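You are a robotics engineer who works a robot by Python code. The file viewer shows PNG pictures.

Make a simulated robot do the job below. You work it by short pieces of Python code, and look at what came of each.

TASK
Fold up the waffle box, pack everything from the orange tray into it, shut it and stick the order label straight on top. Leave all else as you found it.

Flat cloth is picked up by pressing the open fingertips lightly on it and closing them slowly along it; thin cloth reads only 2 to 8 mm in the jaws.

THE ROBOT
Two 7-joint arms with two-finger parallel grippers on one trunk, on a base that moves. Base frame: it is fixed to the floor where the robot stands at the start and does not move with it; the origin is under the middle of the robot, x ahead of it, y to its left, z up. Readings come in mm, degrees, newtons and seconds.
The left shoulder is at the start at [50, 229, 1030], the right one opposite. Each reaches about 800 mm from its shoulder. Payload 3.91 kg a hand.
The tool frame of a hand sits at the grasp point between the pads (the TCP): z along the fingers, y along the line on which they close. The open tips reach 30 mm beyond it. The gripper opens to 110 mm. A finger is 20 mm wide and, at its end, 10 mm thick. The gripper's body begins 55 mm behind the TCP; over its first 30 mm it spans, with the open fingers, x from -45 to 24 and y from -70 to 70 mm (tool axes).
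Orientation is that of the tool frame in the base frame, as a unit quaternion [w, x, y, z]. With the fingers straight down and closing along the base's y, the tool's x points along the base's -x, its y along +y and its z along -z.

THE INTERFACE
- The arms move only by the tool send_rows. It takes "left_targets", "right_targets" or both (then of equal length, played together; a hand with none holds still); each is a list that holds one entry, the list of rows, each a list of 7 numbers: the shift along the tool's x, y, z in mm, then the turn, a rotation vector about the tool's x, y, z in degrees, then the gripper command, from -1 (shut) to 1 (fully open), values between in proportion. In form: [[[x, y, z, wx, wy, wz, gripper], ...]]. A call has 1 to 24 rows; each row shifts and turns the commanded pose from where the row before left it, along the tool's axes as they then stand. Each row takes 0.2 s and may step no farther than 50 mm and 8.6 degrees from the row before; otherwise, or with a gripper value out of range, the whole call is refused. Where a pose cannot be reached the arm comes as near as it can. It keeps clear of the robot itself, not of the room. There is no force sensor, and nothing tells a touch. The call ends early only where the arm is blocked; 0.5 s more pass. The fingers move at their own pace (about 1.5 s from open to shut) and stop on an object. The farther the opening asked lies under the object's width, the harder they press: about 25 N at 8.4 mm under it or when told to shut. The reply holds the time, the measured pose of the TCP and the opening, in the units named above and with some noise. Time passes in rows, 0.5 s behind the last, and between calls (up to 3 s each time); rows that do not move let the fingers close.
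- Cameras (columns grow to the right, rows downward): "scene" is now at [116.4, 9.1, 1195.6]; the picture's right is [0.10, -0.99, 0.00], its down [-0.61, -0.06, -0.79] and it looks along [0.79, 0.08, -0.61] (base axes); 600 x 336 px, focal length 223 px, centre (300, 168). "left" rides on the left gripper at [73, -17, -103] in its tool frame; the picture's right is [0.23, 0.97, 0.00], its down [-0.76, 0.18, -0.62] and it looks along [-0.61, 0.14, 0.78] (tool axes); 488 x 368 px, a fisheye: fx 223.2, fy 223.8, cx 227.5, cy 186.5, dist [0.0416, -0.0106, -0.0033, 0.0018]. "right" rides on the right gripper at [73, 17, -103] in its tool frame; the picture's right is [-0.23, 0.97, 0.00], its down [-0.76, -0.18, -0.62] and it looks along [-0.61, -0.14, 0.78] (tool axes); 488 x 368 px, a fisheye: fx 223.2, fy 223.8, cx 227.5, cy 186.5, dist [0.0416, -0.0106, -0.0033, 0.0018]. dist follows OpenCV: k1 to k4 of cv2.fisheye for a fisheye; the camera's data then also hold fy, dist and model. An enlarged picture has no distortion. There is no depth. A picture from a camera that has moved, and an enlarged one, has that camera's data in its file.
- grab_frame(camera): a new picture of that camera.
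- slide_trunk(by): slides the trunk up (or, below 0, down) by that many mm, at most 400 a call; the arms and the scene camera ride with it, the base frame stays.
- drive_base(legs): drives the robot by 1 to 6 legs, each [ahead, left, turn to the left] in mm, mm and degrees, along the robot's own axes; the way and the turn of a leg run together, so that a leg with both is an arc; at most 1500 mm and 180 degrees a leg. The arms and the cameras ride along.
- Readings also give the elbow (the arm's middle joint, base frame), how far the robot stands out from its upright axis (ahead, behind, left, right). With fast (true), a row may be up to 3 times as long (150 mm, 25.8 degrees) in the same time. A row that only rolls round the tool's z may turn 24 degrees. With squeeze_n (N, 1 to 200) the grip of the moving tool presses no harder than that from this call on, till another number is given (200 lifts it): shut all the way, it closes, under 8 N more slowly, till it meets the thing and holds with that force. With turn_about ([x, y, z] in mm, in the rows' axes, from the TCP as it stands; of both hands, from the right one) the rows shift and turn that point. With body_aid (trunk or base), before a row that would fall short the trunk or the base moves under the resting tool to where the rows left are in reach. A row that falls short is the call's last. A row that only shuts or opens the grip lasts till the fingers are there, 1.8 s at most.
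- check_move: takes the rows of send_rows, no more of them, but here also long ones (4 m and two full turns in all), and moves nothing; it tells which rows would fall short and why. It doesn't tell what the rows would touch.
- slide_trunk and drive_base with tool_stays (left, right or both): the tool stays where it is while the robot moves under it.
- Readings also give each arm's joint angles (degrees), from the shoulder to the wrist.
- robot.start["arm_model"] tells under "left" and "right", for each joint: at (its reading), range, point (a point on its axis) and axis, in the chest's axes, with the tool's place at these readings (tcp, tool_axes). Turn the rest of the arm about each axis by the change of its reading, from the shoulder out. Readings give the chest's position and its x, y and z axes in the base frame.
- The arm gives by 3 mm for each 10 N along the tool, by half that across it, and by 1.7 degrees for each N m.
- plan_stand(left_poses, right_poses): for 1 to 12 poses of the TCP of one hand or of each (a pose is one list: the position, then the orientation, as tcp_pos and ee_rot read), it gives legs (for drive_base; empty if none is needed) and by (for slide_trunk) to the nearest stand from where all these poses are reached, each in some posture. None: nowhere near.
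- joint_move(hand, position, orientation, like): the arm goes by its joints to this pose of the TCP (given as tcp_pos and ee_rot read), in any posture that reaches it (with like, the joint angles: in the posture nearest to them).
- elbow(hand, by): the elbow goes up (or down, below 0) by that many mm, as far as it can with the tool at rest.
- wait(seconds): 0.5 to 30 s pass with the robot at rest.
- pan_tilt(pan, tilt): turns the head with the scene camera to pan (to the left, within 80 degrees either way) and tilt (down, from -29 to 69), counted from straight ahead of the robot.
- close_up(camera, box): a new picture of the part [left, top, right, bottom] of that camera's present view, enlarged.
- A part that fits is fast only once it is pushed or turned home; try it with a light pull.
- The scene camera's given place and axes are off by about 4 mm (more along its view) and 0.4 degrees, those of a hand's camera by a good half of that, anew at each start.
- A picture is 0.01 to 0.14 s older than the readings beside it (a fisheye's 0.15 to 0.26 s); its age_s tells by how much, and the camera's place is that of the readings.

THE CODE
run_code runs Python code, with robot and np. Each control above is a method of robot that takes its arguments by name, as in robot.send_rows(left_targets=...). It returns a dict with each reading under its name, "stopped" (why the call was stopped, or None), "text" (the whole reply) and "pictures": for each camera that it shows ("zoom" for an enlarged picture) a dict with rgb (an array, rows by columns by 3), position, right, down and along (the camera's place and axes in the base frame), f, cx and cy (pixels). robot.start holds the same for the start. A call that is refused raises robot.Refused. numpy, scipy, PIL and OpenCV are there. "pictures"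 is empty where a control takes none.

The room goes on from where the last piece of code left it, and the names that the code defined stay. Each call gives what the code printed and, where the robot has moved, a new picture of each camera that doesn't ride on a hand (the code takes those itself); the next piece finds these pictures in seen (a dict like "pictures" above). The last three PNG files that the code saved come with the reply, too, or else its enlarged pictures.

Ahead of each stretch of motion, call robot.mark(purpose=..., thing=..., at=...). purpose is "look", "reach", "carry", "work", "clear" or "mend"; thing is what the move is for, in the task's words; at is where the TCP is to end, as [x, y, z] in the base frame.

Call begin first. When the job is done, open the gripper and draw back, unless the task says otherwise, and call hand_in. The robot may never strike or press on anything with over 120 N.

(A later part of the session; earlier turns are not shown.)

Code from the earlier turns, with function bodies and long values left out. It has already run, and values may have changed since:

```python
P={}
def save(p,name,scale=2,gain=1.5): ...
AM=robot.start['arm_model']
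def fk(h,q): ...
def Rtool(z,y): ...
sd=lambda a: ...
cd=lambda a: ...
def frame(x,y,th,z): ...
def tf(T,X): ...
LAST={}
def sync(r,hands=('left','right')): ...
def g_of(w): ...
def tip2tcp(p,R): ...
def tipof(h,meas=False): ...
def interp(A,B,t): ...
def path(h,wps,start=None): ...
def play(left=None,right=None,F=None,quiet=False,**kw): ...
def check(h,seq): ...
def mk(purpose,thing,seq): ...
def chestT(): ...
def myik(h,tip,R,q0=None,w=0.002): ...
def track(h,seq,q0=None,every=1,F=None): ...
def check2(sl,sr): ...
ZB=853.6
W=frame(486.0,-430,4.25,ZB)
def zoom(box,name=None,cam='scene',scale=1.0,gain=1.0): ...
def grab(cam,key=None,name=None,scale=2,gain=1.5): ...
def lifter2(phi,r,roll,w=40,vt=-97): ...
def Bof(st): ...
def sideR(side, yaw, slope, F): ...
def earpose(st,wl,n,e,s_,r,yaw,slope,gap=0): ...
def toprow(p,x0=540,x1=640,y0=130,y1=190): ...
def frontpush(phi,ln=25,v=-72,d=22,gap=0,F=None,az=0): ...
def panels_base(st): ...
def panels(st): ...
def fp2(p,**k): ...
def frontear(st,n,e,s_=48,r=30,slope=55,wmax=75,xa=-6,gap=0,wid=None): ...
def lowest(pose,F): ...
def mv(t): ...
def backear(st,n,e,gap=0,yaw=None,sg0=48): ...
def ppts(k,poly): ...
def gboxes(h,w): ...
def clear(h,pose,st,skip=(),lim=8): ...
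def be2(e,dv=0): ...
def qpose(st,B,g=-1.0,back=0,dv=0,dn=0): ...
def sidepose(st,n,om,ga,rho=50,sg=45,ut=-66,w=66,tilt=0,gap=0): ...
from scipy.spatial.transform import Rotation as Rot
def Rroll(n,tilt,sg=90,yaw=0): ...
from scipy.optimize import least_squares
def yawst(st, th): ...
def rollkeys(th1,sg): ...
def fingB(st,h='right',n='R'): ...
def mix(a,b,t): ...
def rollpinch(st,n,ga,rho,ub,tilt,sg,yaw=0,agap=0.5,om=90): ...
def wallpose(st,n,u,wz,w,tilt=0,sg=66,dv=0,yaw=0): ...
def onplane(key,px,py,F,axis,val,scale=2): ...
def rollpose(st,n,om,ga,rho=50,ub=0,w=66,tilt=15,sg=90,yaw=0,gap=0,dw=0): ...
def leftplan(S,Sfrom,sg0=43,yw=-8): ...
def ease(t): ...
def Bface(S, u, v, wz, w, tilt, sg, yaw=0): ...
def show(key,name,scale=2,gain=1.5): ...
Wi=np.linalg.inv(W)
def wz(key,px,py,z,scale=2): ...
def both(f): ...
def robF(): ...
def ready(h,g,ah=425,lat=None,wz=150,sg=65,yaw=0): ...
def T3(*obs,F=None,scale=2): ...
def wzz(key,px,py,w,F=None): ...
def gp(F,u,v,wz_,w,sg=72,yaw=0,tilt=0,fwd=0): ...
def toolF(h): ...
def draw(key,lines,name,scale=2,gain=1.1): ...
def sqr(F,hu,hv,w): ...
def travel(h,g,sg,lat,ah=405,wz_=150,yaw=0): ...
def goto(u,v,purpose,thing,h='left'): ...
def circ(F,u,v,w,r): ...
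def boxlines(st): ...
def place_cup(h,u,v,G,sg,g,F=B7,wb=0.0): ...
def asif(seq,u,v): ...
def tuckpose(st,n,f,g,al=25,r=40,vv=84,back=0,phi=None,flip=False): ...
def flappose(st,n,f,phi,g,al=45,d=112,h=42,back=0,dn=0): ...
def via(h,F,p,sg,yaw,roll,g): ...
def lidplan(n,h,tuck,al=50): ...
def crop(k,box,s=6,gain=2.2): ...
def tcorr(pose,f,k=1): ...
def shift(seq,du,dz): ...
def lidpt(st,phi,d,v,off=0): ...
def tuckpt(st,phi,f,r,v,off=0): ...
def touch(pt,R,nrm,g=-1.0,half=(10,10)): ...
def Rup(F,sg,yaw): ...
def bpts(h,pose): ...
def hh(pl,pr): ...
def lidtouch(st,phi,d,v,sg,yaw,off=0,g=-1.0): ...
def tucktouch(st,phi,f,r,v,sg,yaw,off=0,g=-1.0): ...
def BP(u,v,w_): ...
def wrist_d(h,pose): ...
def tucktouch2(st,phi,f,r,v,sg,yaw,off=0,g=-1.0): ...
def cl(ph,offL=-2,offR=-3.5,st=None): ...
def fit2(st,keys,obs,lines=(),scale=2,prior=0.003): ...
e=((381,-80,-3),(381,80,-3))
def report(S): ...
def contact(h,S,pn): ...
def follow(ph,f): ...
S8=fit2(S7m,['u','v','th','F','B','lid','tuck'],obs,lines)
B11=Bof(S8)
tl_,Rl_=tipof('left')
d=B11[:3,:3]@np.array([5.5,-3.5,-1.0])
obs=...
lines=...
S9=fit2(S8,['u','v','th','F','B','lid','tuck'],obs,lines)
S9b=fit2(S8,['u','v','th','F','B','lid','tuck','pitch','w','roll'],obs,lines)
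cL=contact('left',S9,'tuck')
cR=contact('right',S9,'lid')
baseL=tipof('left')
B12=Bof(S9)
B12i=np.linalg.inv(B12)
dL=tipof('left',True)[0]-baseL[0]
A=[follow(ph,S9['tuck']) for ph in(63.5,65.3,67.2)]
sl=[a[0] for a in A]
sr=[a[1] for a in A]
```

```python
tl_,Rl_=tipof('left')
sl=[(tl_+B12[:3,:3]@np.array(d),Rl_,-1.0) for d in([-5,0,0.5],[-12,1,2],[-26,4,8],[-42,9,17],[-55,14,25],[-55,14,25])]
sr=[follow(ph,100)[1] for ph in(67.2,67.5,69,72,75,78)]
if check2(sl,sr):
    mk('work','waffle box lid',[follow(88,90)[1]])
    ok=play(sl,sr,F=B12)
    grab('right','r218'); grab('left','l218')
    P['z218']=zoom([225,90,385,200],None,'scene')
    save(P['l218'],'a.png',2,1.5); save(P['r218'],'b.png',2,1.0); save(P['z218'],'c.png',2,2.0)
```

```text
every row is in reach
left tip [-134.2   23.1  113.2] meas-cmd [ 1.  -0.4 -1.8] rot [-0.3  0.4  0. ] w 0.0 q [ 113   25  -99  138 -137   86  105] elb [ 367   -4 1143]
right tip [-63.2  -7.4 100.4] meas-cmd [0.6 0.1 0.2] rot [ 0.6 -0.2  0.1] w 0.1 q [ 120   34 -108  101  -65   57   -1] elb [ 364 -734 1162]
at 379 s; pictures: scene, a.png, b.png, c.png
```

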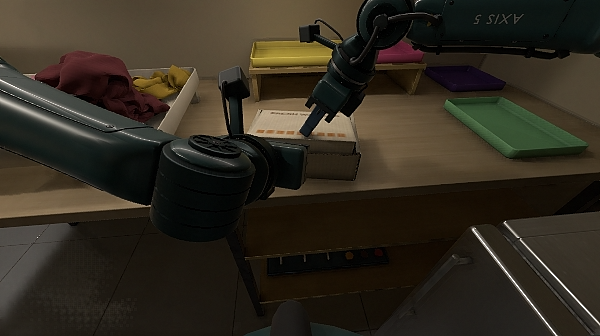

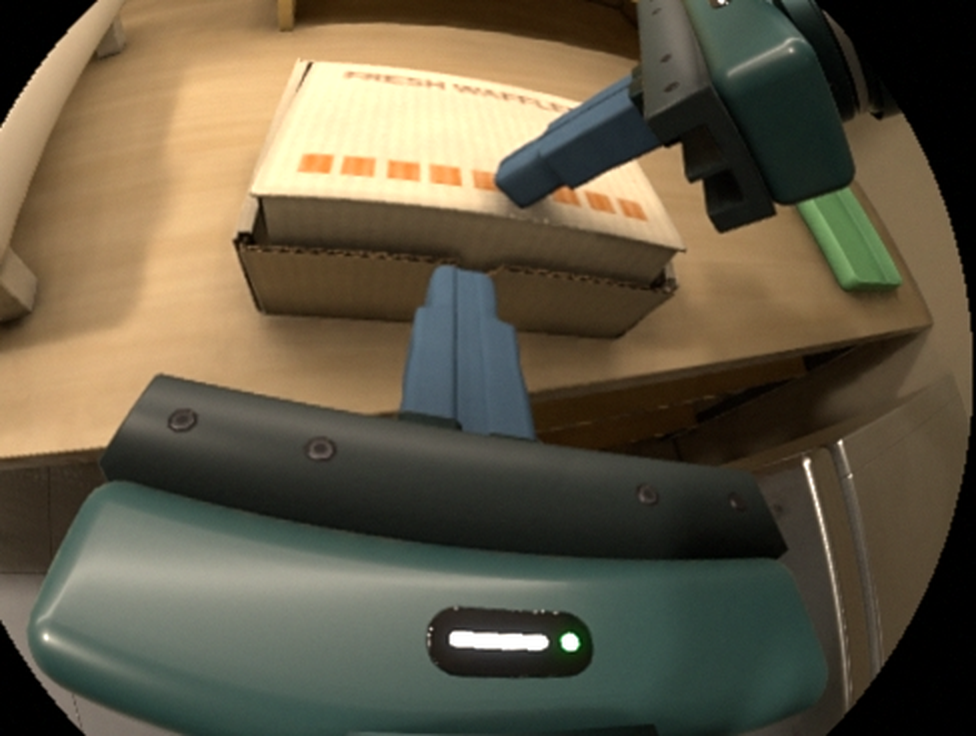

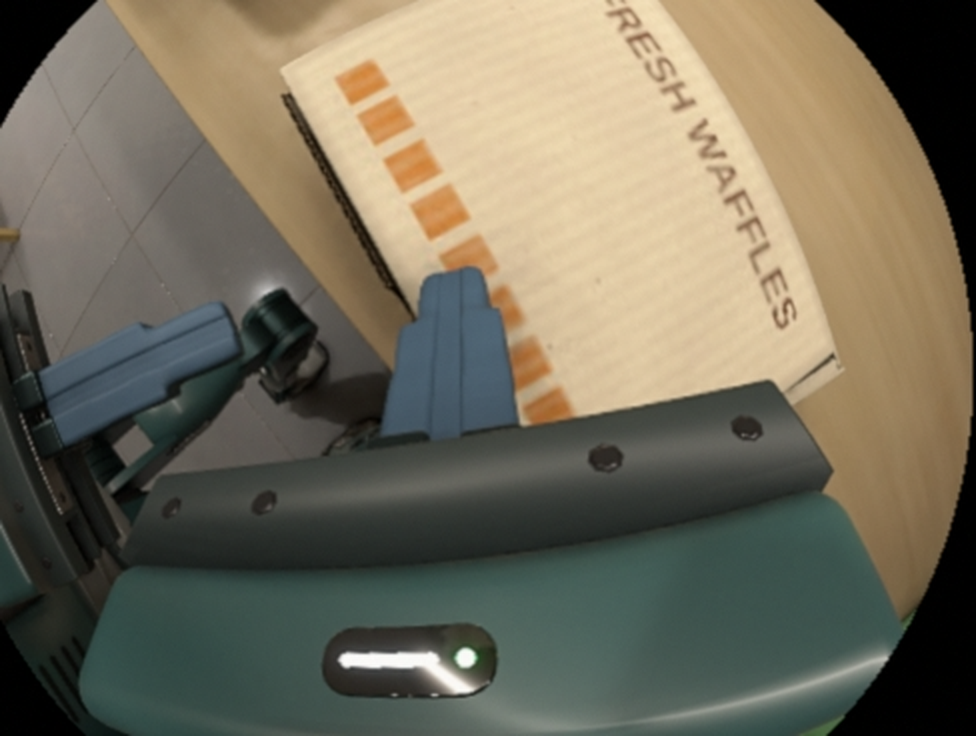

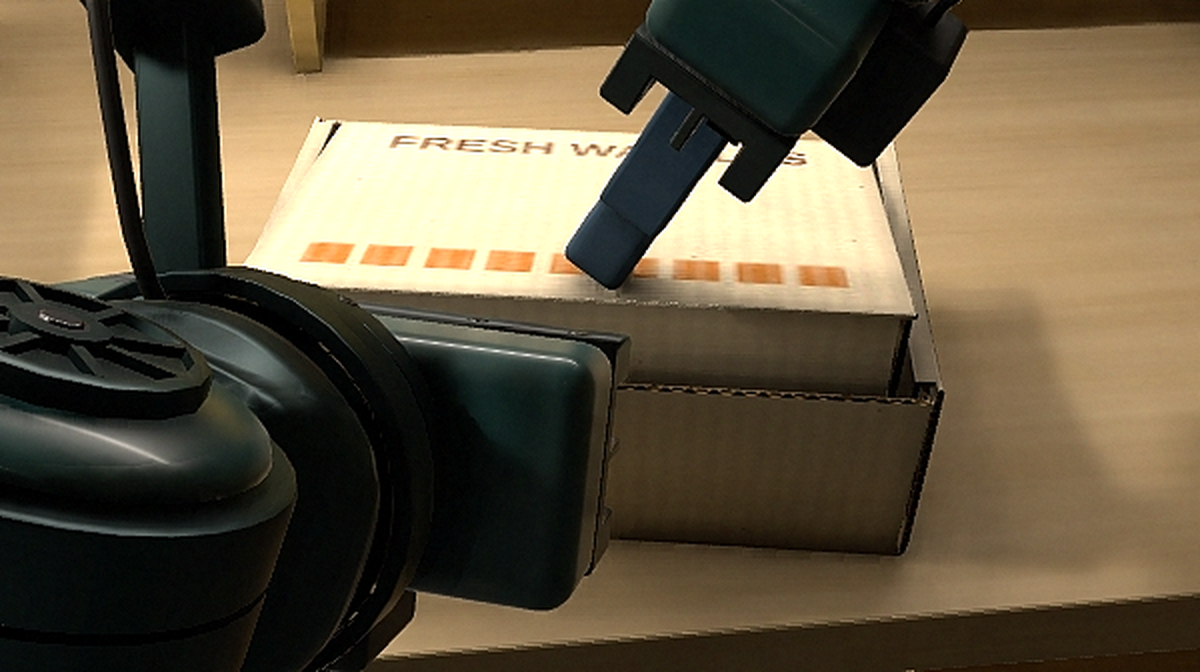

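```python
sr=[follow(ph,95)[1] for ph in(81,84,86,87.5,88.3,88.3)]
print([tf(B12i,p[0]).round(1) for p in sr[-3:]])
ok=play(None,sr,F=B12)
grab('right','r219'); grab('left','l219')
P['z219']=zoom([225,90,385,200],None,'scene'); P['zl219']=zoom([100,15,350,185],None,'left')
save(P['zl219'],'a.png',2,1.3); save(P['r219'],'b.png',2,1.0); save(P['z219'],'c.png',2,2.0)
```

```text
[array([-66.1,  -7.5,  75.3]), array([-66.1,  -7.5,  73.2]), array([-66.1,  -7.5,  73.2])]
left tip [-134.    25.   113.9] meas-cmd [ 1.2  1.5 -1.1] rot [-0.3  0.4  0. ] w 0.0 q [ 113   25  -99  138 -137   86  105] elb [ 368   -4 1140]
right tip [-66.1  -7.3  73.7] meas-cmd [0.  0.2 0.5] rot [ 0.3 -0.2  0.2] w 0.1 q [ 118   34 -109  103  -68   54    0] elb [ 364 -732 1150]
at 380 s; pictures: scene, a.png, b.png, c.png
```

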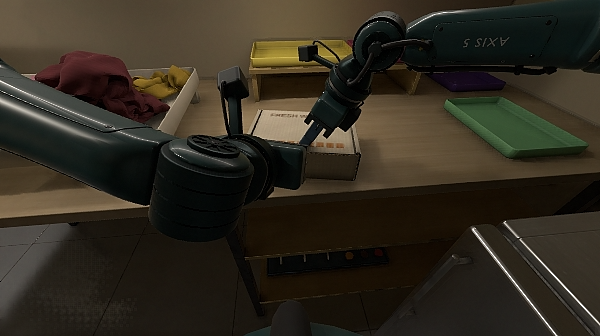

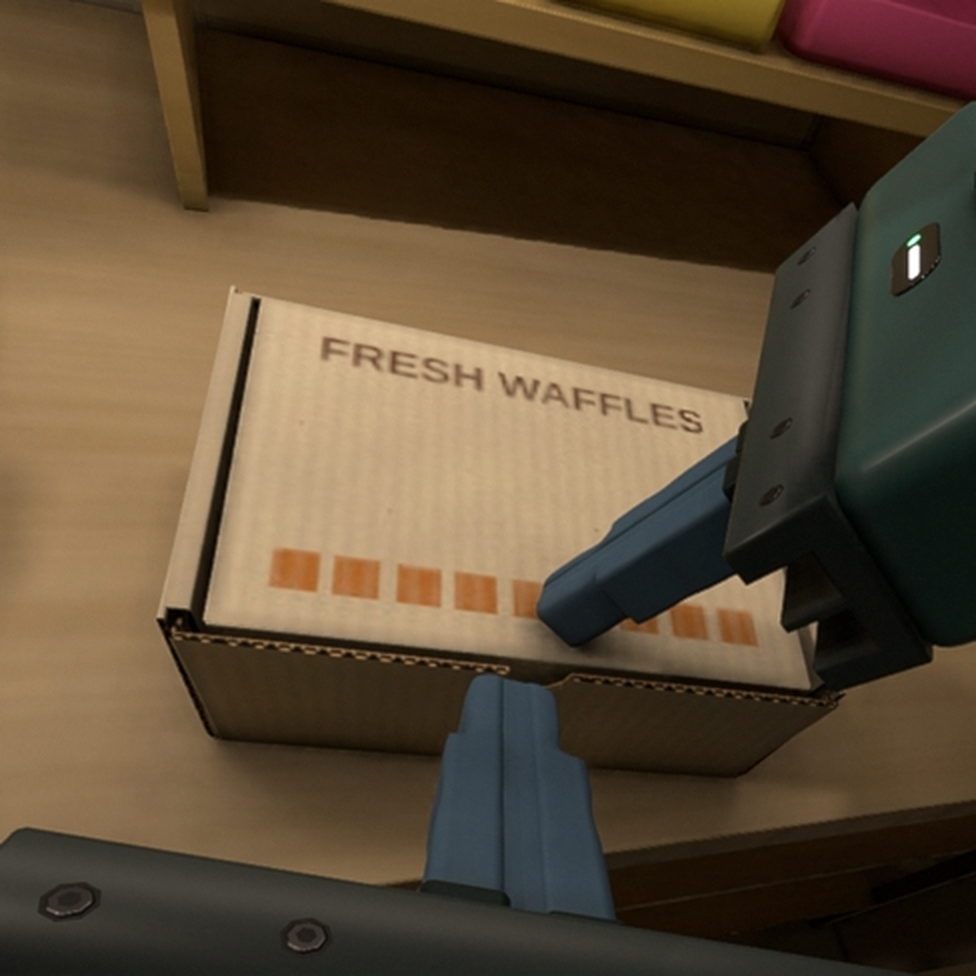

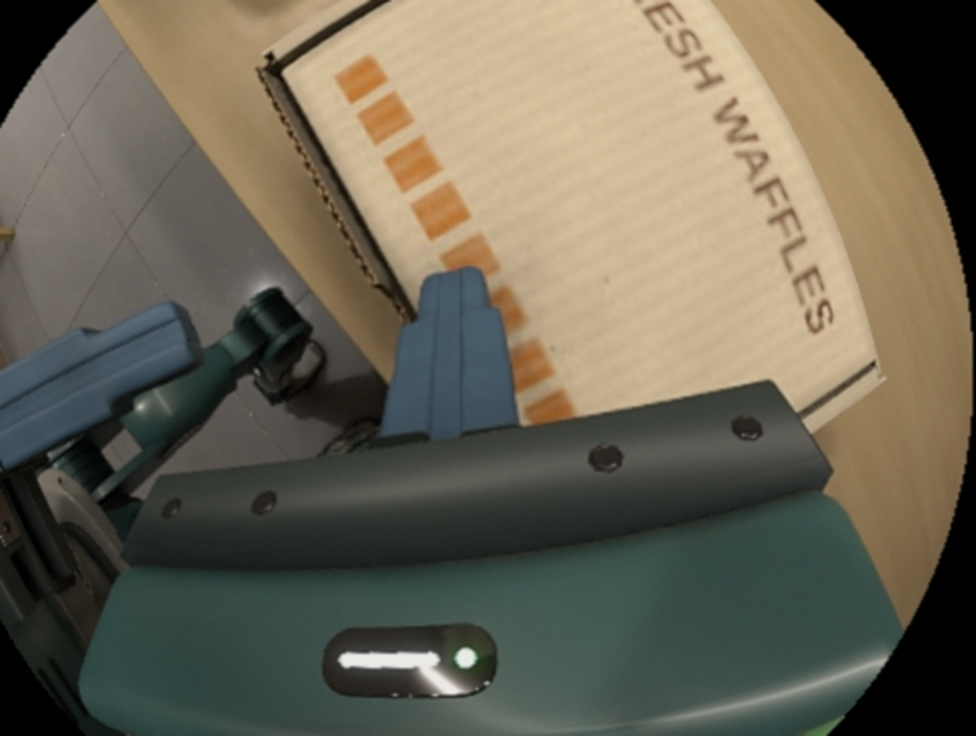

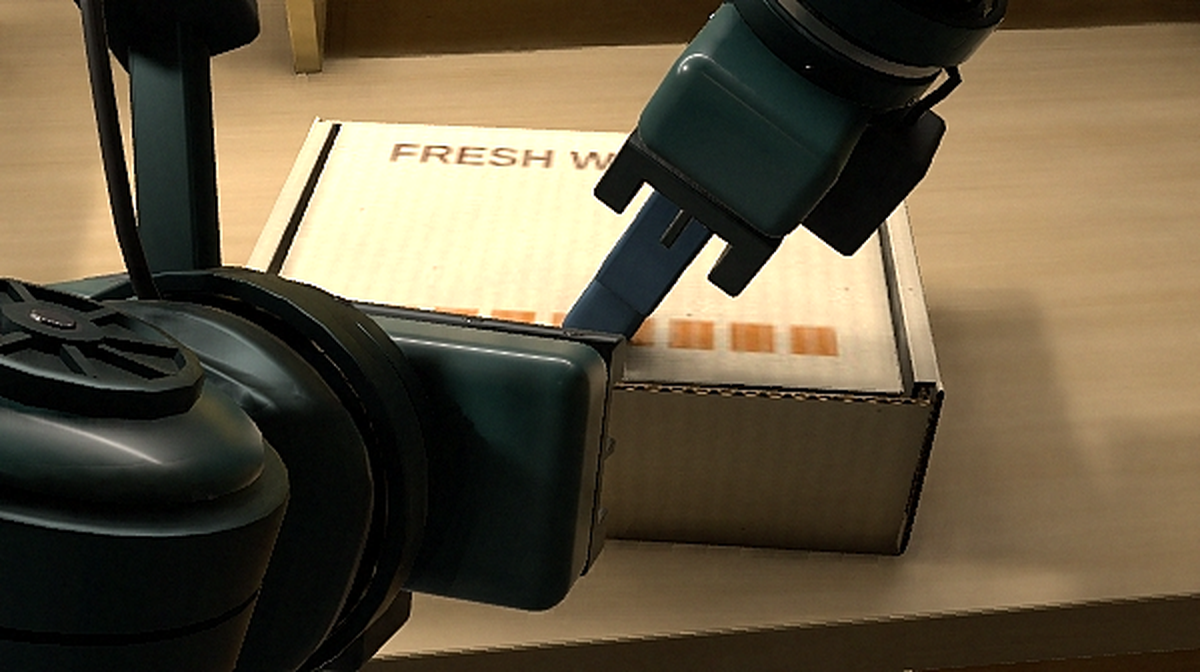

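```python
tr_,Rr_=tipof('right')
sr=[(tr_+B12[:3,:3]@np.array(d),Rr_,-1.0) for d in([0,0,5],[-2,-3,16],[-8,-16,36],[-18,-36,58],[-18,-36,58])]
mk('clear','waffle box lid',sr)
ok=play(None,sr,F=B12)
grab('right','r220'); grab('left','l220')
P['z220']=zoom([225,90,385,200],None,'scene'); P['zl220']=zoom([100,15,350,185],None,'left')
save(P['zl220'],'a.png',2,1.3); save(P['r220'],'b.png',2,1.0); save(P['z220'],'c.png',2,2.0)
```

```text
left tip [-133.8   25.2  113.8] meas-cmd [ 1.4  1.7 -1.2] rot [-0.3  0.4  0. ] w 0.0 q [ 113   25  -99  138 -137   86  105] elb [ 368   -4 1140]
right tip [-82.7 -42.7 131.9] meas-cmd [1.4 0.8 0.8] rot [ 0.4 -0.2  0.2] w 0.1 q [ 124   41 -105  106  -63   62   -2] elb [ 336 -763 1165]
at 382 s; pictures: scene, a.png, b.png, c.png
```

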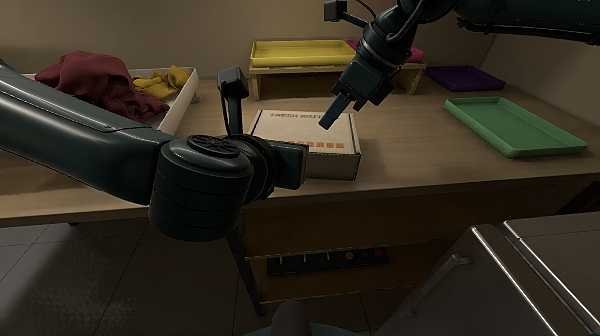

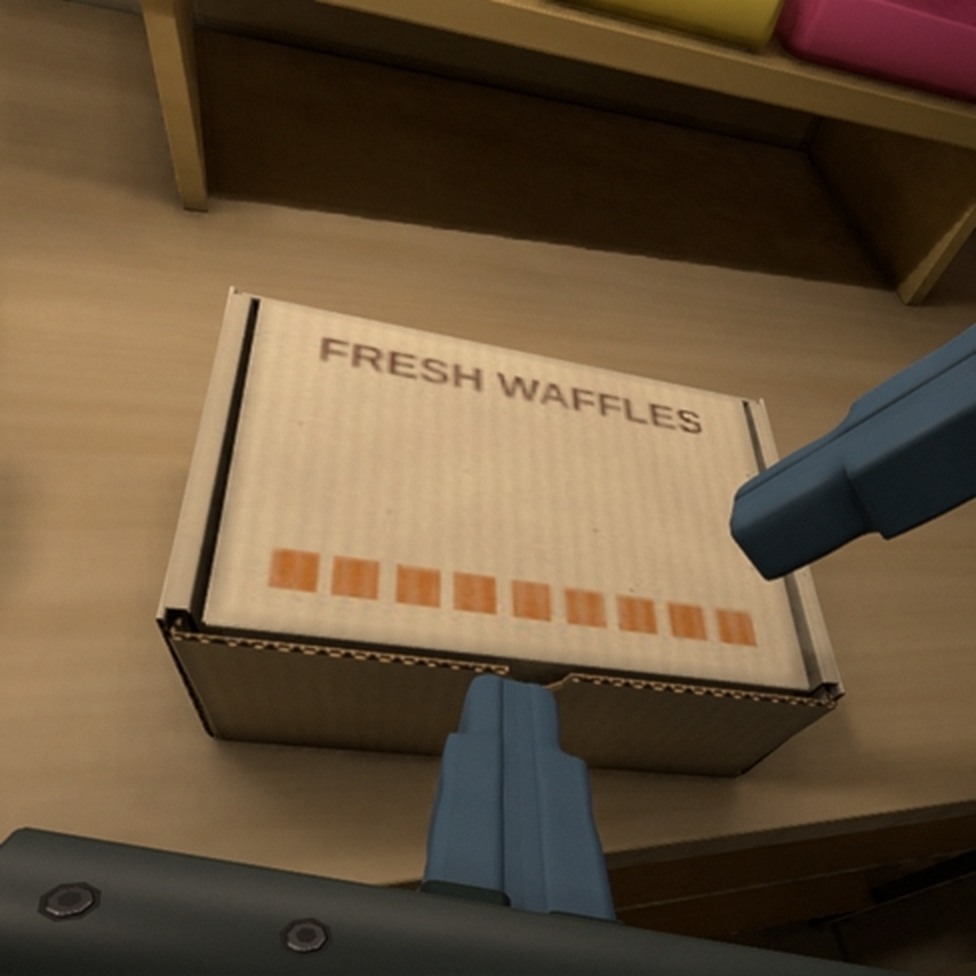

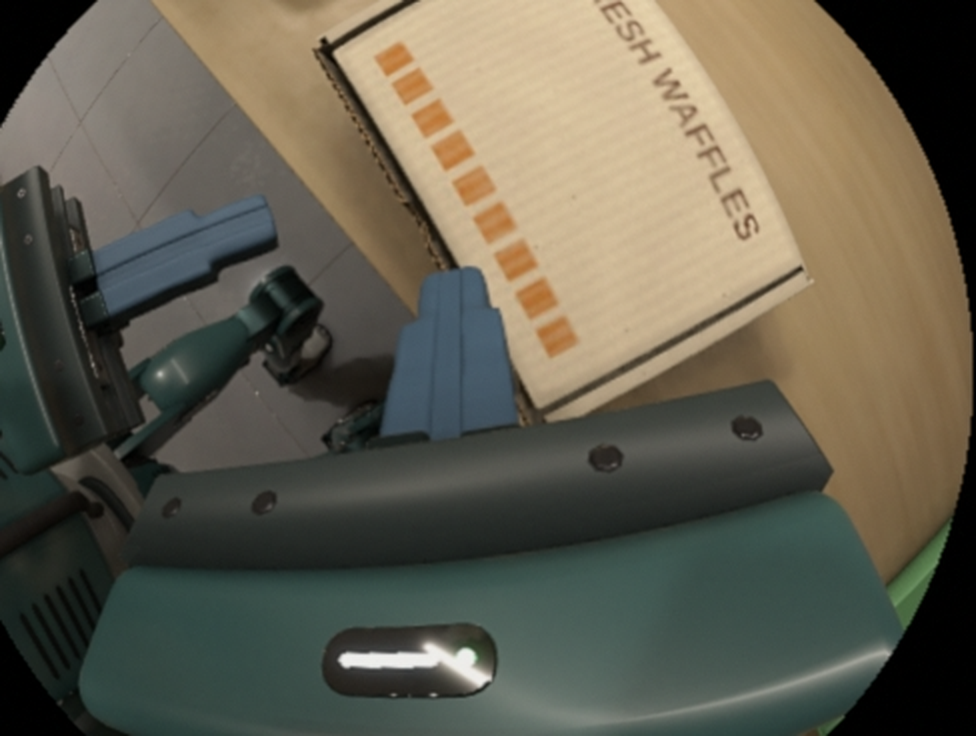

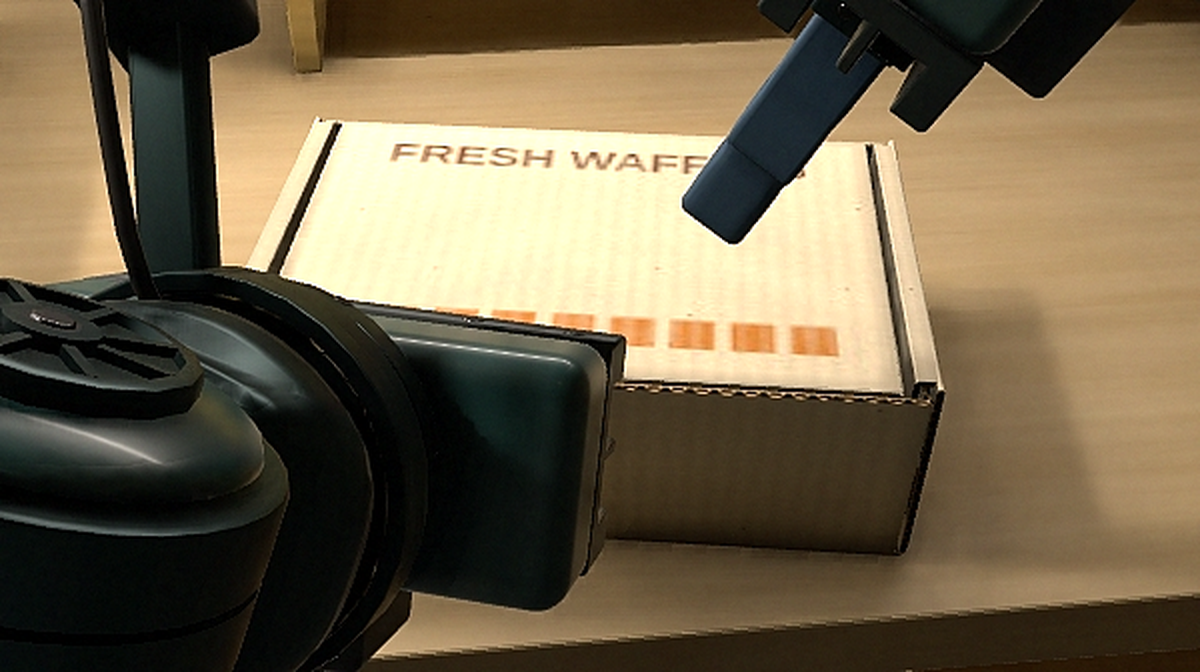

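```python
P['zr220']=zoom([150,0,420,215],None,'right'); save(P['zr220'],'a.png',2,1.0)
obs=[('zl220','lid',(313,107.5,-3),(203,623)),('zl220','lid',(155,107.5,-3),(261,299)),('zl220','lid',(155,-107.5,-3),(742,400)),('zl220','lid',(313,-107.5,-3),(809,689)),
('zl220','F',(-154,115,-1.5),(174,635)),('zl220','F',(-154,-115,-1.5),(838,704)),('zl220','base',(-83,119,-2),(214,736)),('zl220','base',(-83,-119,-2),(742,775)),('zl220','oL',(82,192,-2),(233,288)),('zl220','oR',(82,-192,-2),(762,400)),
('z220','lid',(155,107.5,-3),(342,123)),('z220','lid',(155,-107.5,-3),(865,143)),('z220','lid',(313,-107.5,-3),(904,392)),('z220','F',(-154,-115,-1.5),(930,403)),('z220','base',(-83,-119,-2),(904,553)),('z220','oL',(82,192,-2),(319,118)),('z220','oR',(82,-192,-2),(891,142)),
('r220','lid',(313,107.5,-3),(335,50)),('r220','lid',(155,-107.5,-3),(800,266)),('r220','lid',(313,-107.5,-3),(541,409))]
SC=fit2(dict(S9,lid=88,tuck=90),['u','v','th','F','B','lid'],obs)
BC=Bof(SC); BCi=np.linalg.inv(BC); T,O=panels(SC)
print(tf(BCi,tf(T['lid'],np.array([[155,107,-3],[313,107,-3],[234,0,-3.]]))).round(1))
print(T3(('zl220',809,689),('z220',904,392),('r220',541,409),F=BC),T3(('zl220',742,400),('z220',865,143),('r220',800,266),F=BC),T3(('zl220',203,623),('r220',335,50),F=BC))
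save(P['zr81'],'b.png',2,1.3); save(P['z88'],'c.png',2,1.5)
```

```text
{'u': 134.1, 'v': 47.8, 'th': -10.4, 'F': 83.9, 'B': 92.6, 'lid': 89.0} res [2.4 1.6 1.2 0.9 1.3 0.2 1.2 1.8 1.7 0.5 0.5 1.1 1.3 0.7 1.1 0.9 0.9 1.  1.3 1.2] []
[[ 77.3 107.   72.7]
 [-80.7 107.   68.3]
 [ -1.7   0.   70.5]]
(array([ -80.2, -108.3,   67.3]), [0.9, 0.8, 0.4]) (array([  77.1, -107.6,   72.9]), [1.5, 1.0, 1.1]) (array([-79.7, 110.3,  66. ]), [0.4, 0.4])
at 382 s; pictures: a.png, b.png, c.png
```

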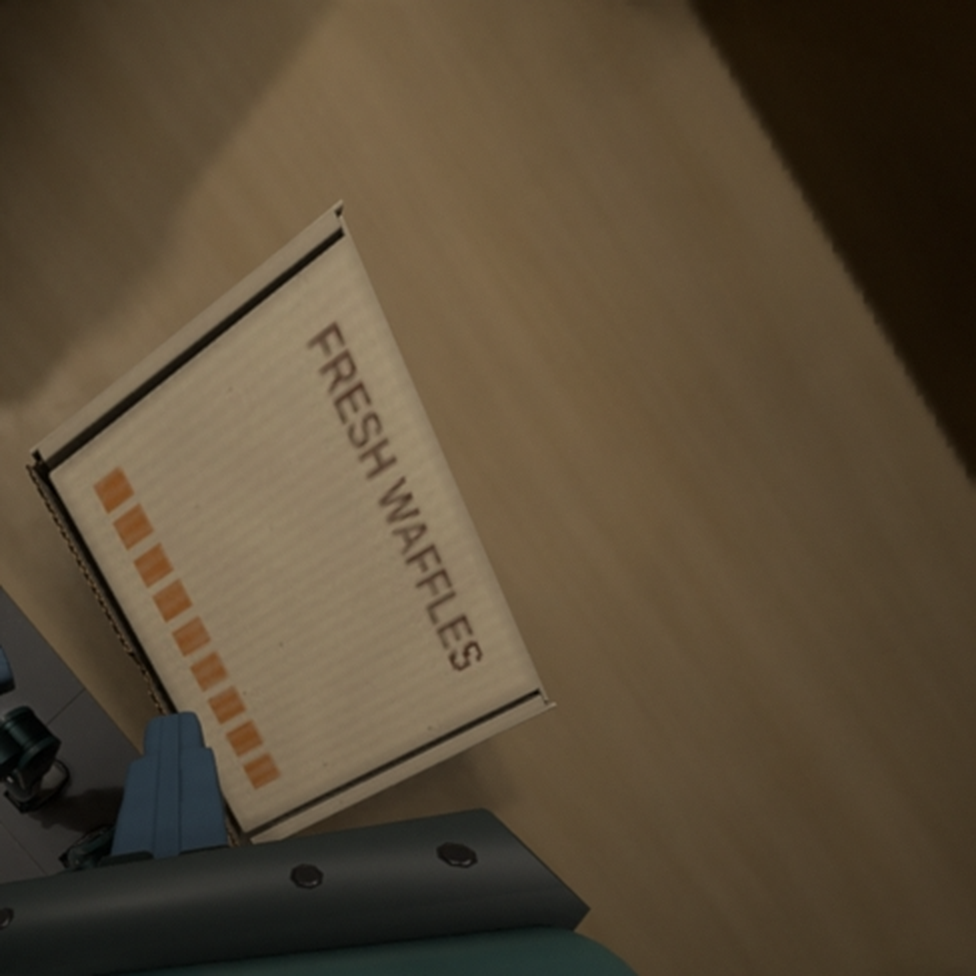

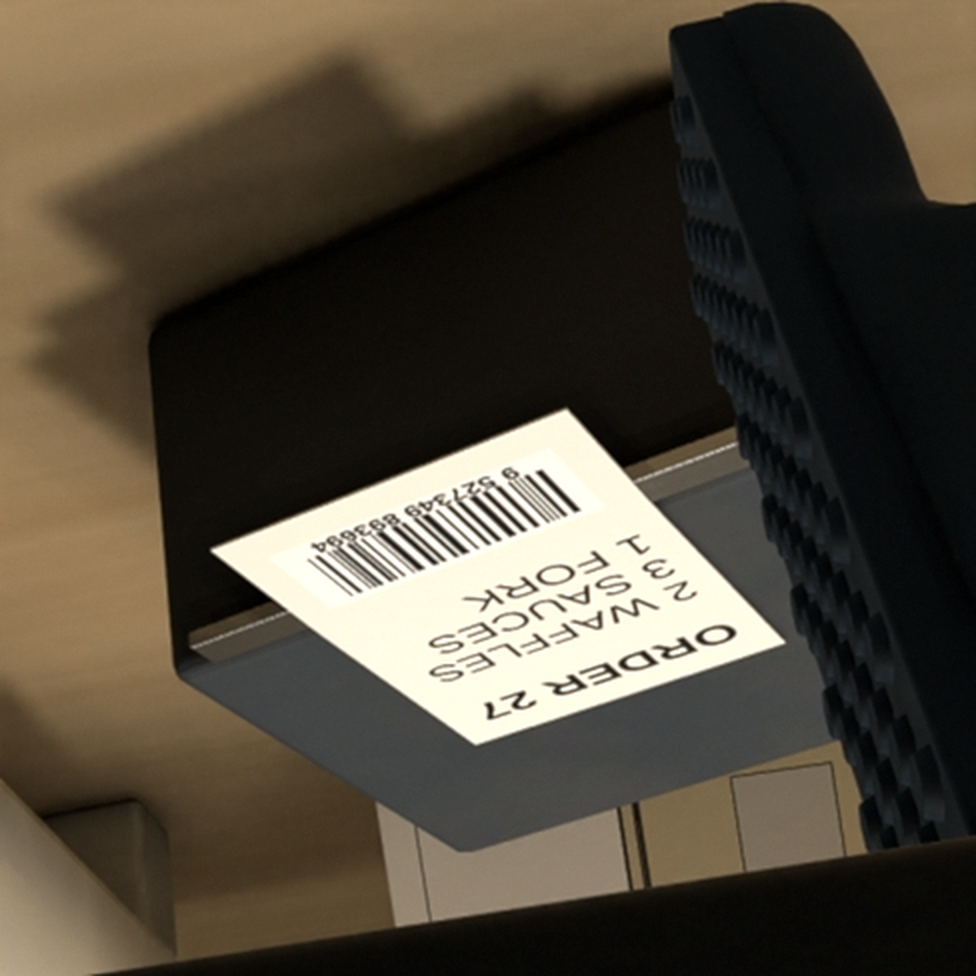

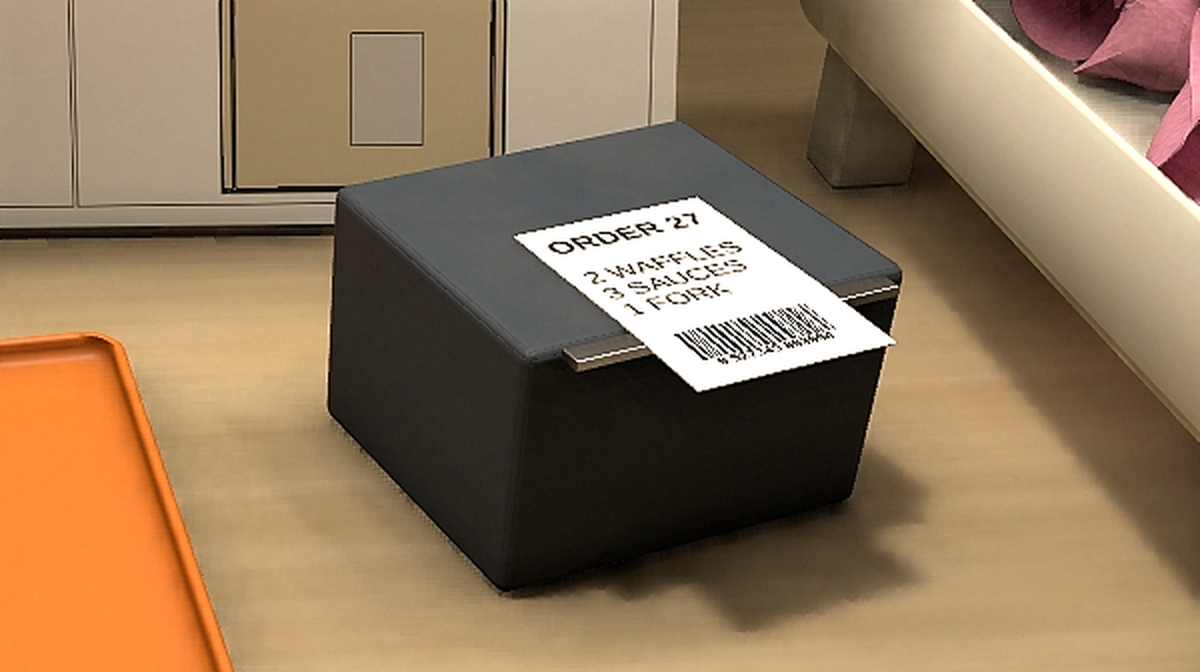

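```python
LP=[T3(('z88',*a),('zr81',*b),F=W) for a,b in(((696,392),(567,408)),((895,342),(210,550)),((697,197),(476,744)),((514,236),(784,642)))]
for x in LP: print(x)
LPp=np.array([x[0] for x in LP])
print('sides',[round(np.linalg.norm(LPp[i]-LPp[(i+1)%4]),1) for i in range(4)])
ax=(LPp[2]+LPp[3]-LPp[0]-LPp[1])/2; print('yaw',np.degrees(np.arctan2(ax[1],ax[0])),'slope',np.degrees(np.arctan2(ax[2],np.hypot(*ax[:2]))))
print('lip',T3(('z88',895,288),('zr81',190,645),F=W))
print('lip L/R on plane',wzz('z88',578/2,361/2,LPp[:,2].mean()-1),wzz('z88',897/2,287/2,LPp[:,2].mean()-1))
print(robot.start['arm_model']['left']['slides'] if 'slides' in robot.start['arm_model']['left'] else '')
print({k:v for k,v in LAST.items() if 'stands' in k or 'chest' in k})
```

```text
(array([ 166.5, 1000.2,   70.9]), [0.3, 0.3])
(array([187. , 942.3,  70.6]), [0.2, 0.2])
(array([269.7, 972.3,  73.4]), [0.3, 0.3])
(array([ 250.2, 1029. ,   73.4]), [0.3, 0.3])
sides [np.float64(61.4), np.float64(88.0), np.float64(60.0), np.float64(88.6)]
yaw 19.46164500297987 slope 1.720141071663283
lip (array([219.4, 930.8,  68.8]), [0.3, 0.3])
lip L/R on plane [ 295.36 1085.7    71.07] [ 316.48 1035.11   71.07]
[False, False, False, False, False, False, False]
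{'stands out': [504.0, 295.0, 405.0, 484.0], 'chest position': [64.6, -356.8, 1032.3], 'chest axes': [[0.9991, 0.0422, -0.0001], [-0.0422, 0.9991, -0.0001], [0.0001, 0.0002, 1.0]]}
at 382 s; pictures: none, as the robot has not moved
```

```python
def Rflat(F,sg,yaw,camleft=True):
    z=np.array([cd(sg)*cd(yaw),cd(sg)*sd(yaw),-sd(sg)]); return F[:3,:3]@Rtool(z,np.array([0,0,1.0 if camleft else -1.0]))
pick=(tf(W,np.array([193.7,977.3,71.])),Rflat(W,2,19.5),0.0)
place=(tf(BC,np.array([-28,0,84.])),Rflat(BC,11,0),-1.0)
press=(tf(BC,np.array([32,0,80.])),Rup(BC,62,62),-1.0)
def show_ik(h,pose,u,v,seeds):
    p=asif([pose],u,v)[0]; T=chestT(); d=tf(W,np.array([u,v,0.]))-np.array([*LAST['robot x, y, heading'][:2],ZB]); d[2]=0
    for s in seeds:
        q,e=myik(h,p[0],p[1],s,0.01); pts=fk(h,q)[2]
        print(h,(u,v),round(e,1),q.round().astype(int),'elb',tf(Wi,tf(T,pts[3])+d).round().astype(int),'wr',tf(Wi,tf(T,pts[5])+d).round().astype(int))
low=[35,25,-20,100,-30,40,100]
for v in(620,700,760): show_ik('left',pick,-430,v,[low])
for uv in((-416,102),(-450,110),(-480,110)): show_ik('left',place,*uv,[low,LAST['left_joint angles']]); show_ik('right',press,*uv,[LAST['right_joint angles']])
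print()
for v in(760,850): show_ik('right',pick,-430,v,[LAST['right_joint angles'],[35,25,-20,100,-30,40,-80]])
for uv in((-440,200),): show_ik('right',place,*uv,[LAST['right_joint angles'],[35,25,-20,100,-30,40,-80]])
```

```text
left (-430, 620) 0.0 [ 40  58 -47 112 -18 -65  -8] elb [-240 1101   53] wr [-14 904  79]
left (-430, 700) 0.0 [ 42  45 -49 112 -23 -74 -15] elb [-201 1131   16] wr [-14 904  79]
left (-430, 760) 0.0 [ 43  34 -50 110 -28 -80 -20] elb [-176 1142   -8] wr [-14 904  79]
left (-416, 102) 0.0 [ 55  12 -69 117 -15 -89 -26] elb [-102  368    7] wr [-106   92  126]
left (-416, 102) 41.5 [  84   17  -85  117 -163   91  171] elb [-55 394 146] wr [-92  97 173]
right (-416, 102) 0.0 [ 113   26 -109   81  -66   58   -3] elb [-110 -253  287] wr [101 -39 274]
left (-450, 110) 0.0 [ 68  14 -78 110  -6 -86 -14] elb [-106  387   67] wr [-106   92  126]
left (-450, 110) 38.5 [  85   16  -87  109 -163   85  171] elb [-87 396 152] wr [-93  96 169]
right (-450, 110) 0.0 [ 111   22 -107   70  -64   61  -10] elb [-132 -228  276] wr [101 -39 274]
left (-480, 110) 0.0 [ 69  14 -78 105  -5 -81 -14] elb [-133  387   73] wr [-106   92  126]
left (-480, 110) 35.5 [  86   16  -88  104 -163   79  171] elb [-117  395  156] wr [-94  95 166]
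right (-480, 110) 0.0 [ 108   18 -106   58  -63   63  -17] elb [-150 -203  265] wr [101 -39 274]

right (-430, 760) 11.2 [ 104  -22 -127   67 -163   57   34] elb [-106  653  235] wr [-15 901  92]
right (-430, 760) 0.0 [  80  -14  -98   65   -9  -59 -171] elb [-93 618 126] wr [-14 904  79]
right (-430, 850) 3.4 [ 119  -22 -146   84 -163   59   61] elb [-127  738  303] wr [-15 907  81]
right (-430, 850) 0.0 [  81    3  -98   85  -11  -61 -171] elb [-80 615 128] wr [-14 904  79]
right (-440, 200) 0.0 [ 116   26 -128  125 -160   90   35] elb [-137 -157  291] wr [-106   92  126]
right (-440, 200) 0.0 [  88   36  -99  125    5  -96 -171] elb [-140 -204  168] wr [-106   92  126]
at 382 s; pictures: none, as the robot has not moved
```

```python
rng=np.array(AM['left']['range'])
def ikm(h,pose,q0):
    Ti=np.linalg.inv(chestT()); pos=tf(Ti,tip2tcp(pose[0],pose[1])); R=Ti[:3,:3]@pose[1]
    lo=rng[:,0]+1; hi=rng[:,1]-1; q0=np.clip(q0,lo+1e-3,hi-1e-3)
    def f(q):
        p,Rr,_=fk(h,q); m=np.minimum(q-rng[:,0],rng[:,1]-q)
        return np.r_[p-pos,200*Rot.from_matrix(Rr@R.T).as_rotvec(),0.002*(q-q0),0.03*np.maximum(0,25-m)]
    s=least_squares(f,q0,bounds=(lo,hi),max_nfev=60); q=s.x
    return q,np.linalg.norm(s.fun[:6]),np.minimum(q-rng[:,0],rng[:,1]-q).min()
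def scan(h,tipW,F,sg,yaw,cl_,u,v,dz,seeds):
    pose=(tipW+np.array([0,0,-dz]),Rflat(F,sg,yaw,cl_),0.); p=asif([pose],u,v)[0]; out=[]
    for s in seeds:
        q,e,m=ikm(h,p,np.array(s,float))
        if e<1 and q[5]>0: out.append((round(m),q.round().astype(int).tolist()))
    return max(out) if out else None
hiS=[116,26,-110,120,-150,90,30]; loS=[50,30,-25,95,-70,48,-120]
print('RIGHT camera left')
for off in(0,-15):
  for dz in(0,-100):
    print('off',off,'dz',dz)
    for v in(850,950,1050): print('  pick',v,scan('right',pick[0],W,2,19.5+off,True,-416,v,dz,[hiS,loS]))
    for v in(110,200,300): print('  place',v,scan('right',place[0],BC,11,off,True,-430,v,dz,[hiS,loS]))
print('LEFT camera right')
for off in(-35,-50):
  for dz in(0,-100):
    print('off',off,'dz',dz)
    for v in(650,750,850): print('  pick',v,scan('left',pick[0],W,2,19.5+off,False,-416,v,dz,[hiS,loS]))
    for v in(100,150): print('  place',v,scan('left',place[0],BC,11,off,False,-416,v,dz,[hiS,loS]))
```

```text
RIGHT camera left
off 0 dz 0
  pick 850 None
  pick 950 None
  pick 1050 None
  place 110 (18, [121, 4, -129, 117, -145, 92, 45])
  place 200 (6, [120, 22, -133, 127, -158, 90, 40])
  place 300 None
off 0 dz -100
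  pick 850 (2, [123, -6, -126, 91, -162, 58, 39])
  pick 950 None
  pick 1050 None
  place 110 (25, [128, 12, -117, 117, -137, 90, 30])
  place 200 (17, [133, 28, -124, 127, -144, 84, 28])
  place 300 (9, [130, 53, -124, 132, -155, 76, 13])
off -15 dz 0
  pick 850 (5, [107, -18, -128, 79, -158, 77, 38])
  pick 950 (1, [114, -5, -136, 97, -163, 78, 47])
  pick 1050 None
  place 110 (15, [119, -5, -127, 105, -130, 100, 46])
  place 200 (16, [120, 11, -131, 118, -140, 99, 46])
  place 300 (8, [119, 33, -134, 126, -156, 96, 38])
off -15 dz -100
  pick 850 (9, [119, -14, -122, 83, -149, 73, 30])
  pick 950 (10, [126, 0, -129, 100, -154, 71, 39])
  pick 1050 (1, [134, 10, -141, 112, -163, 66, 49])
  place 110 (21, [135, -2, -123, 106, -119, 94, 37])
  place 200 (21, [134, 15, -125, 118, -130, 94, 35])
  place 300 (18, [131, 38, -125, 126, -145, 92, 24])
LEFT camera right
off -35 dz 0
  pick 650 (35, [11, 38, 6, 109, -127, 32, -100])
  pick 750 (17, [16, 8, 8, 116, -147, 48, -108])
  pick 850 (1, [17, -20, 7, 116, -163, 51, -123])
  place 100 (11, [30, 11, -31, 120, -153, 57, -84])
  place 150 (3, [36, 9, -41, 115, -161, 55, -75])
off -35 dz -100
  pick 650 (32, [24, 52, -1, 112, -130, 38, -79])
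  pick 750 (13, [31, 31, -6, 119, -151, 53, -77])
  pick 850 None
  place 100 (19, [60, 26, -47, 120, -145, 59, -56])
  place 150 (13, [68, 21, -57, 115, -151, 57, -46])
off -50 dz 0
  pick 650 (38, [14, 47, 3, 98, -83, 34, -134])
  pick 750 (36, [19, 45, -12, 108, -115, 25, -103])
  pick 850 (25, [21, 17, -8, 112, -139, 42, -104])
  place 100 (31, [42, 27, -40, 113, -122, 43, -94])
  place 150 (33, [42, 17, -41, 109, -131, 46, -92])
off -50 dz -100
  pick 650 (43, [26, 56, -2, 101, -89, 36, -115])
  pick 750 (33, [34, 51, -16, 111, -118, 34, -86])
  pick 850 (21, [40, 36, -23, 115, -143, 44, -73])
  place 100 (31, [54, 23, -35, 113, -120, 56, -86])
  place 150 (35, [57, 17, -41, 109, -127, 54, -81])
at 382 s; pictures: none, as the robot has not moved
```

```python
def labelhand(F,off,tilt):
    """hand orientation for a label lying along F's x, tilted nose-down about F's y"""
    return F[:3,:3]@Rot.from_euler('y',tilt,degrees=True).as_matrix()@Rflat(np.eye(4),0,off,True)
def scan2(h,pose,u,v,dz,seeds):
    p=asif([(pose[0]+np.array([0,0,-dz]),pose[1],0.)],u,v)[0]; out=[]
    for s in seeds:
        q,e,m=ikm(h,p,np.array(s,float))
        if e<1 and q[5]>0: out.append((round(m),q.round().astype(int).tolist()))
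    return max(out) if out else None
LF=W@frame((176.7,971.3,71.),19.5) if False else None
def mkF(u,v,w_,yaw):
    F=np.eye(4); F[:3,:3]=Rot.from_euler('z',yaw,degrees=True).as_matrix(); F[:3,3]=[u,v,w_]; return W@F
LF=mkF(176.7,971.3,71.,19.5)
for off in(-20,-28):
  pk=(tf(LF,np.array([16,0,0.])),labelhand(LF,off,2),0.); pc=(tf(BC,np.array([-30,0,84.])),labelhand(BC,off,11),g_of(14))
  print('off',off,clear('right',pc,SC,lim=25))
  for dz in(0,-70):
    for u,v in((-400,820),(-400,880),(-400,940),(-440,880)): print('  pick',dz,u,v,scan2('right',pk,u,v,dz,[hiS]))
    for u,v in((-416,160),(-416,220),(-416,280)): print('  place',dz,u,v,scan2('right',pc,u,v,dz,[hiS]),scan2('left',(tf(BC,np.array([32,0,80.])),Rup(BC,55,-55)),u,v,dz,[LAST['left_joint angles']]))
```

```text
off -20 ['F/tip-:24.9', 'F/fin-:-0.2', 'F/body:14.7', 'lid/tip+:20.5', 'lid/tip-:-1.7', 'lid/fin-:-2.5', 'lid/body:23.7', 'tuck/tip-:16.1', 'tuck/fin-:2.1', 'tuck/body:23.7']
  pick 0 -400 820 (1, [99, -22, -120, 72, -160, 84, 28])
  pick 0 -400 880 (7, [108, -16, -128, 86, -155, 85, 38])
  pick 0 -400 940 (6, [112, -8, -132, 97, -158, 85, 44])
  pick 0 -440 880 (7, [106, -16, -129, 77, -157, 78, 36])
  place 0 -416 160 (14, [123, -3, -131, 111, -125, 101, 49]) (31, [94, 8, -80, 67, -88, 66, -5])
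  place 0 -416 220 (13, [123, 8, -134, 119, -134, 102, 48]) (20, [97, -3, -85, 55, -84, 63, -6])
  place 0 -416 280 (12, [121, 22, -135, 125, -145, 102, 42]) (6, [99, -17, -87, 35, -78, 62, -12])
  pick -70 -400 820 (2, [112, -21, -119, 75, -149, 82, 26])
  pick -70 -400 880 (10, [118, -13, -123, 89, -149, 82, 33])
  pick -70 -400 940 (12, [122, -5, -127, 100, -152, 81, 39])
  pick -70 -440 880 (10, [115, -13, -124, 80, -151, 75, 31])
  place -70 -416 160 (18, [135, 0, -128, 112, -119, 97, 42]) (29, [103, 6, -81, 61, -80, 71, -7])
  place -70 -416 220 (17, [134, 12, -130, 120, -127, 98, 40]) (17, [105, -6, -85, 48, -76, 68, -9])
  place -70 -416 280 (15, [130, 27, -129, 126, -139, 100, 33]) None
off -28 ['F/tip-:24.3', 'F/fin-:-0.2', 'F/body:6.8', 'lid/tip+:20.2', 'lid/tip-:-2.0', 'lid/fin-:-2.5', 'lid/body:15.9', 'tuck/tip-:16.5', 'tuck/fin-:2.1', 'tuck/body:15.9']
  pick 0 -400 820 None
  pick 0 -400 880 (4, [105, -19, -125, 79, -151, 91, 34])
  pick 0 -400 940 (11, [109, -11, -129, 91, -153, 91, 39])
  pick 0 -440 880 (3, [102, -20, -127, 69, -153, 83, 31])
  place 0 -416 160 (11, [122, -7, -131, 104, -118, 104, 48]) (31, [94, 8, -80, 67, -88, 66, -5])
  place 0 -416 220 (11, [124, 1, -136, 113, -123, 102, 50]) (20, [97, -3, -85, 55, -84, 63, -6])
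  place 0 -416 280 (10, [121, 16, -135, 119, -135, 105, 45]) (6, [99, -17, -87, 35, -78, 62, -12])
  pick -70 -400 820 None
  pick -70 -400 880 (7, [113, -16, -119, 81, -147, 89, 28])
  pick -70 -400 940 (15, [118, -8, -124, 94, -147, 89, 34])
  pick -70 -440 880 (5, [111, -18, -122, 72, -147, 82, 26])
  place -70 -416 160 (15, [134, -5, -129, 105, -112, 100, 41]) (29, [103, 6, -81, 61, -80, 71, -7])
  place -70 -416 220 (14, [135, 4, -133, 114, -117, 99, 42]) (17, [105, -6, -85, 48, -76, 68, -9])
  place -70 -416 280 (13, [133, 18, -133, 120, -128, 102, 38]) None
at 382 s; pictures: none, as the robot has not moved
```

```python
OFF=-20
sync(LAST)
RF=robF()
Rpk=labelhand(LF,OFF,2)
trR=(tf(RF,np.array([440,0,112.])),Rpk,g_of(24))
trL=(tf(RF,np.array([400,235,165.])),Rup(RF,50,-35),-1.0)
sl=path('left',[trL+(24,7)])
cur=(*tipof('right'),-1.0)
m=interp(cur,trR,0.5); m=(m[0]+np.array([0,0,12.])-RF[:3,1]*15,m[1],m[2])
sr=path('right',[m+(25,7),trR+(25,7)])
print(len(sl),len(sr))
n=max(len(sl),len(sr)); sl+=[sl[-1]]*(n-len(sl))
for a,b in zip(sl,sr): print(hh(a,b),clear('left',a,SC,lim=25),clear('right',b,SC,lim=25),end=' | ')
print(); check2(sl,sr); q=track('right',sr,every=2); track('left',sl,every=5)
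# then the reach at the printer, as if standing there
pk=(tf(LF,np.array([16,0,0.])),Rpk,g_of(24))
for u,v in((-400,880),(-400,910),(-400,940),(-430,910)):
    s2=path('right',[asif([pk],u,v)[0]+(30,8)],start=sr[-1]); print(u,v,end=' '); check('right',sr+s2); track('right',s2,q0=q,every=20)
```

```text
10 14
65.7 [] [] | 68.6 [] [] | 80.1 [] [] | 97.7 [] [] | 105.3 [] [] | 102.4 [] [] | 106.6 [] [] | 113.5 [] [] | 126.9 [] [] | 144.7 [] [] | 136.7 [] [] | 132.9 [] [] | 133.7 [] [] | 137.0 [] [] | 
every row is in reach
0 0.0 [ 126   41 -106  110  -69   61    2] elb [-175 -320  321] wr [-26 -59 325]
2 0.0 [ 131   38 -109  118  -83   59   12] elb [-181 -309  341] wr [-65 -33 316]
4 0.0 [ 134   34 -111  125  -98   60   23] elb [-182 -292  360] wr [-102   -9  299]
6 0.0 [ 136   29 -113  131 -112   66   34] elb [-176 -267  374] wr [-134   13  274]
8 0.0 [ 135   20 -115  134 -125   75   45] elb [-159 -221  384] wr [-161   40  235]
10 0.0 [ 134    9 -119  135 -134   87   52] elb [-144 -162  386] wr [-181   63  191]
12 0.0 [ 132   -3 -124  134 -140   99   58] elb [-133  -99  376] wr [-193   82  144]
13 0.0 [ 130   -9 -127  132 -142  104   59] elb [-131  -69  366] wr [-196   90  119]
0 0.0 [ 115   32  -98  141 -133   81   99] elb [-103  471  290] wr [-173  185  230]
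5 0.0 [ 119   66  -91  142 -102   66   56] elb [-221  602  248] wr [-147  313  290]
10 0.0 [121  80 -87 130 -77  73  20] elb [-287  632  217] wr [-122  409  334]
13 0.0 [121  80 -87 130 -77  73  20] elb [-287  632  217] wr [-122  409  334]
-400 880 right right hand would fall short: row 11, 12, 13, 14, 15, 16, 17, 18, 19, 20, 21 (row 11: the arm would meet the other arm; short by 10.0 mm and 6.0 degrees; another posture of the arm reaches the last pose; with body_aid the robot looks for a place from which the rows are in reach)
0 0.0 [ 129  -11 -128  126 -144  101   57] elb [-127  -62  358] wr [-174  106  113]
6 0.0 [ 115  -22 -135   86 -147   80   46] elb [-105   -8  285] wr [-44 201  78]
-400 910 right right hand would fall short: row 11, 12, 13, 14, 15, 16, 17, 18, 19, 20 (row 11: the arm would meet the other arm; short by 10.0 mm and 6.0 degrees; another posture of the arm reaches the last pose; with body_aid the robot looks for a place from which the rows are in reach)
0 0.0 [ 129  -10 -129  126 -144  100   57] elb [-126  -64  358] wr [-171  104  112]
5 0.0 [ 117  -18 -137   92 -149   81   49] elb [-102  -28  296] wr [-44 171  78]
-400 940 right right hand would fall short: row 11, 12, 13, 14, 15, 16, 17, 18, 19, 20 (row 11: the arm would meet the other arm; short by 10.0 mm and 6.0 degrees; another posture of the arm reaches the last pose; with body_aid the robot looks for a place from which the rows are in reach)
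0 0.0 [ 129  -10 -130  127 -145  100   58] elb [-126  -67  359] wr [-171   99  112]
5 0.0 [ 118  -14 -138   97 -151   81   51] elb [-100  -47  306] wr [-44 141  78]
-430 910 right right hand would fall short: row 11, 12, 13, 14, 15, 16, 17, 18, 19, 20, 21 (row 11: the arm would meet the other arm; short by 10.0 mm and 6.0 degrees; another posture of the arm reaches the last pose; with body_aid the robot looks for a place from which the rows are in reach)
0 0.0 [ 129  -10 -129  126 -144  100   57] elb [-127  -66  359] wr [-170  102  113]
6 0.0 [ 115  -17 -138   85 -150   76   47] elb [-97 -29 286] wr [-14 171  78]
at 382 s; pictures: scene
```

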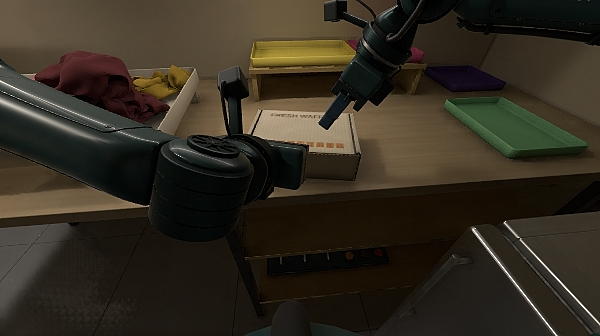

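```python
trL=(tf(RF,np.array([415,205,180.])),Rup(RF,52,-32),-1.0)
sl=path('left',[trL+(22,7)]); sl+=[sl[-1]]*(len(sr)-len(sl))
print(min(hh(a,b) for a,b in zip(sl,sr)))
for u,v in((-400,910),(-400,940)):
    s2=path('right',[asif([pk],u,v)[0]+(30,8)],start=sr[-1]); print(u,v,min(hh(trL,b) for b in s2),end=' '); check2(sl,sr+s2)
if check2(sl,sr):
    mk('reach','order label',sr)
    ok=play(sl,sr,F=W)
    print(LAST['stands out'])
```

```text
60.2
-400 910 62.0 every row is in reach
-400 940 76.8 every row is in reach
every row is in reach
left tip [  4.2 293.3 180.7] meas-cmd [-1.4 -0.7  0.7] rot [ 0.1  0.2 -0.3] w 0.0 q [124  70 -88 127 -78  76  29] elb [ 195  164 1098]
right tip [ 21.6  88.1 109.5] meas-cmd [-2.3 -0.2 -2.5] rot [-0.1 -0.1  0.1] w 24.4 q [ 133  -11 -128  132 -141  102   62] elb [ 348 -499 1227]
[440.0, 295.0, 575.0, 295.0]
at 385 s; pictures: scene
```

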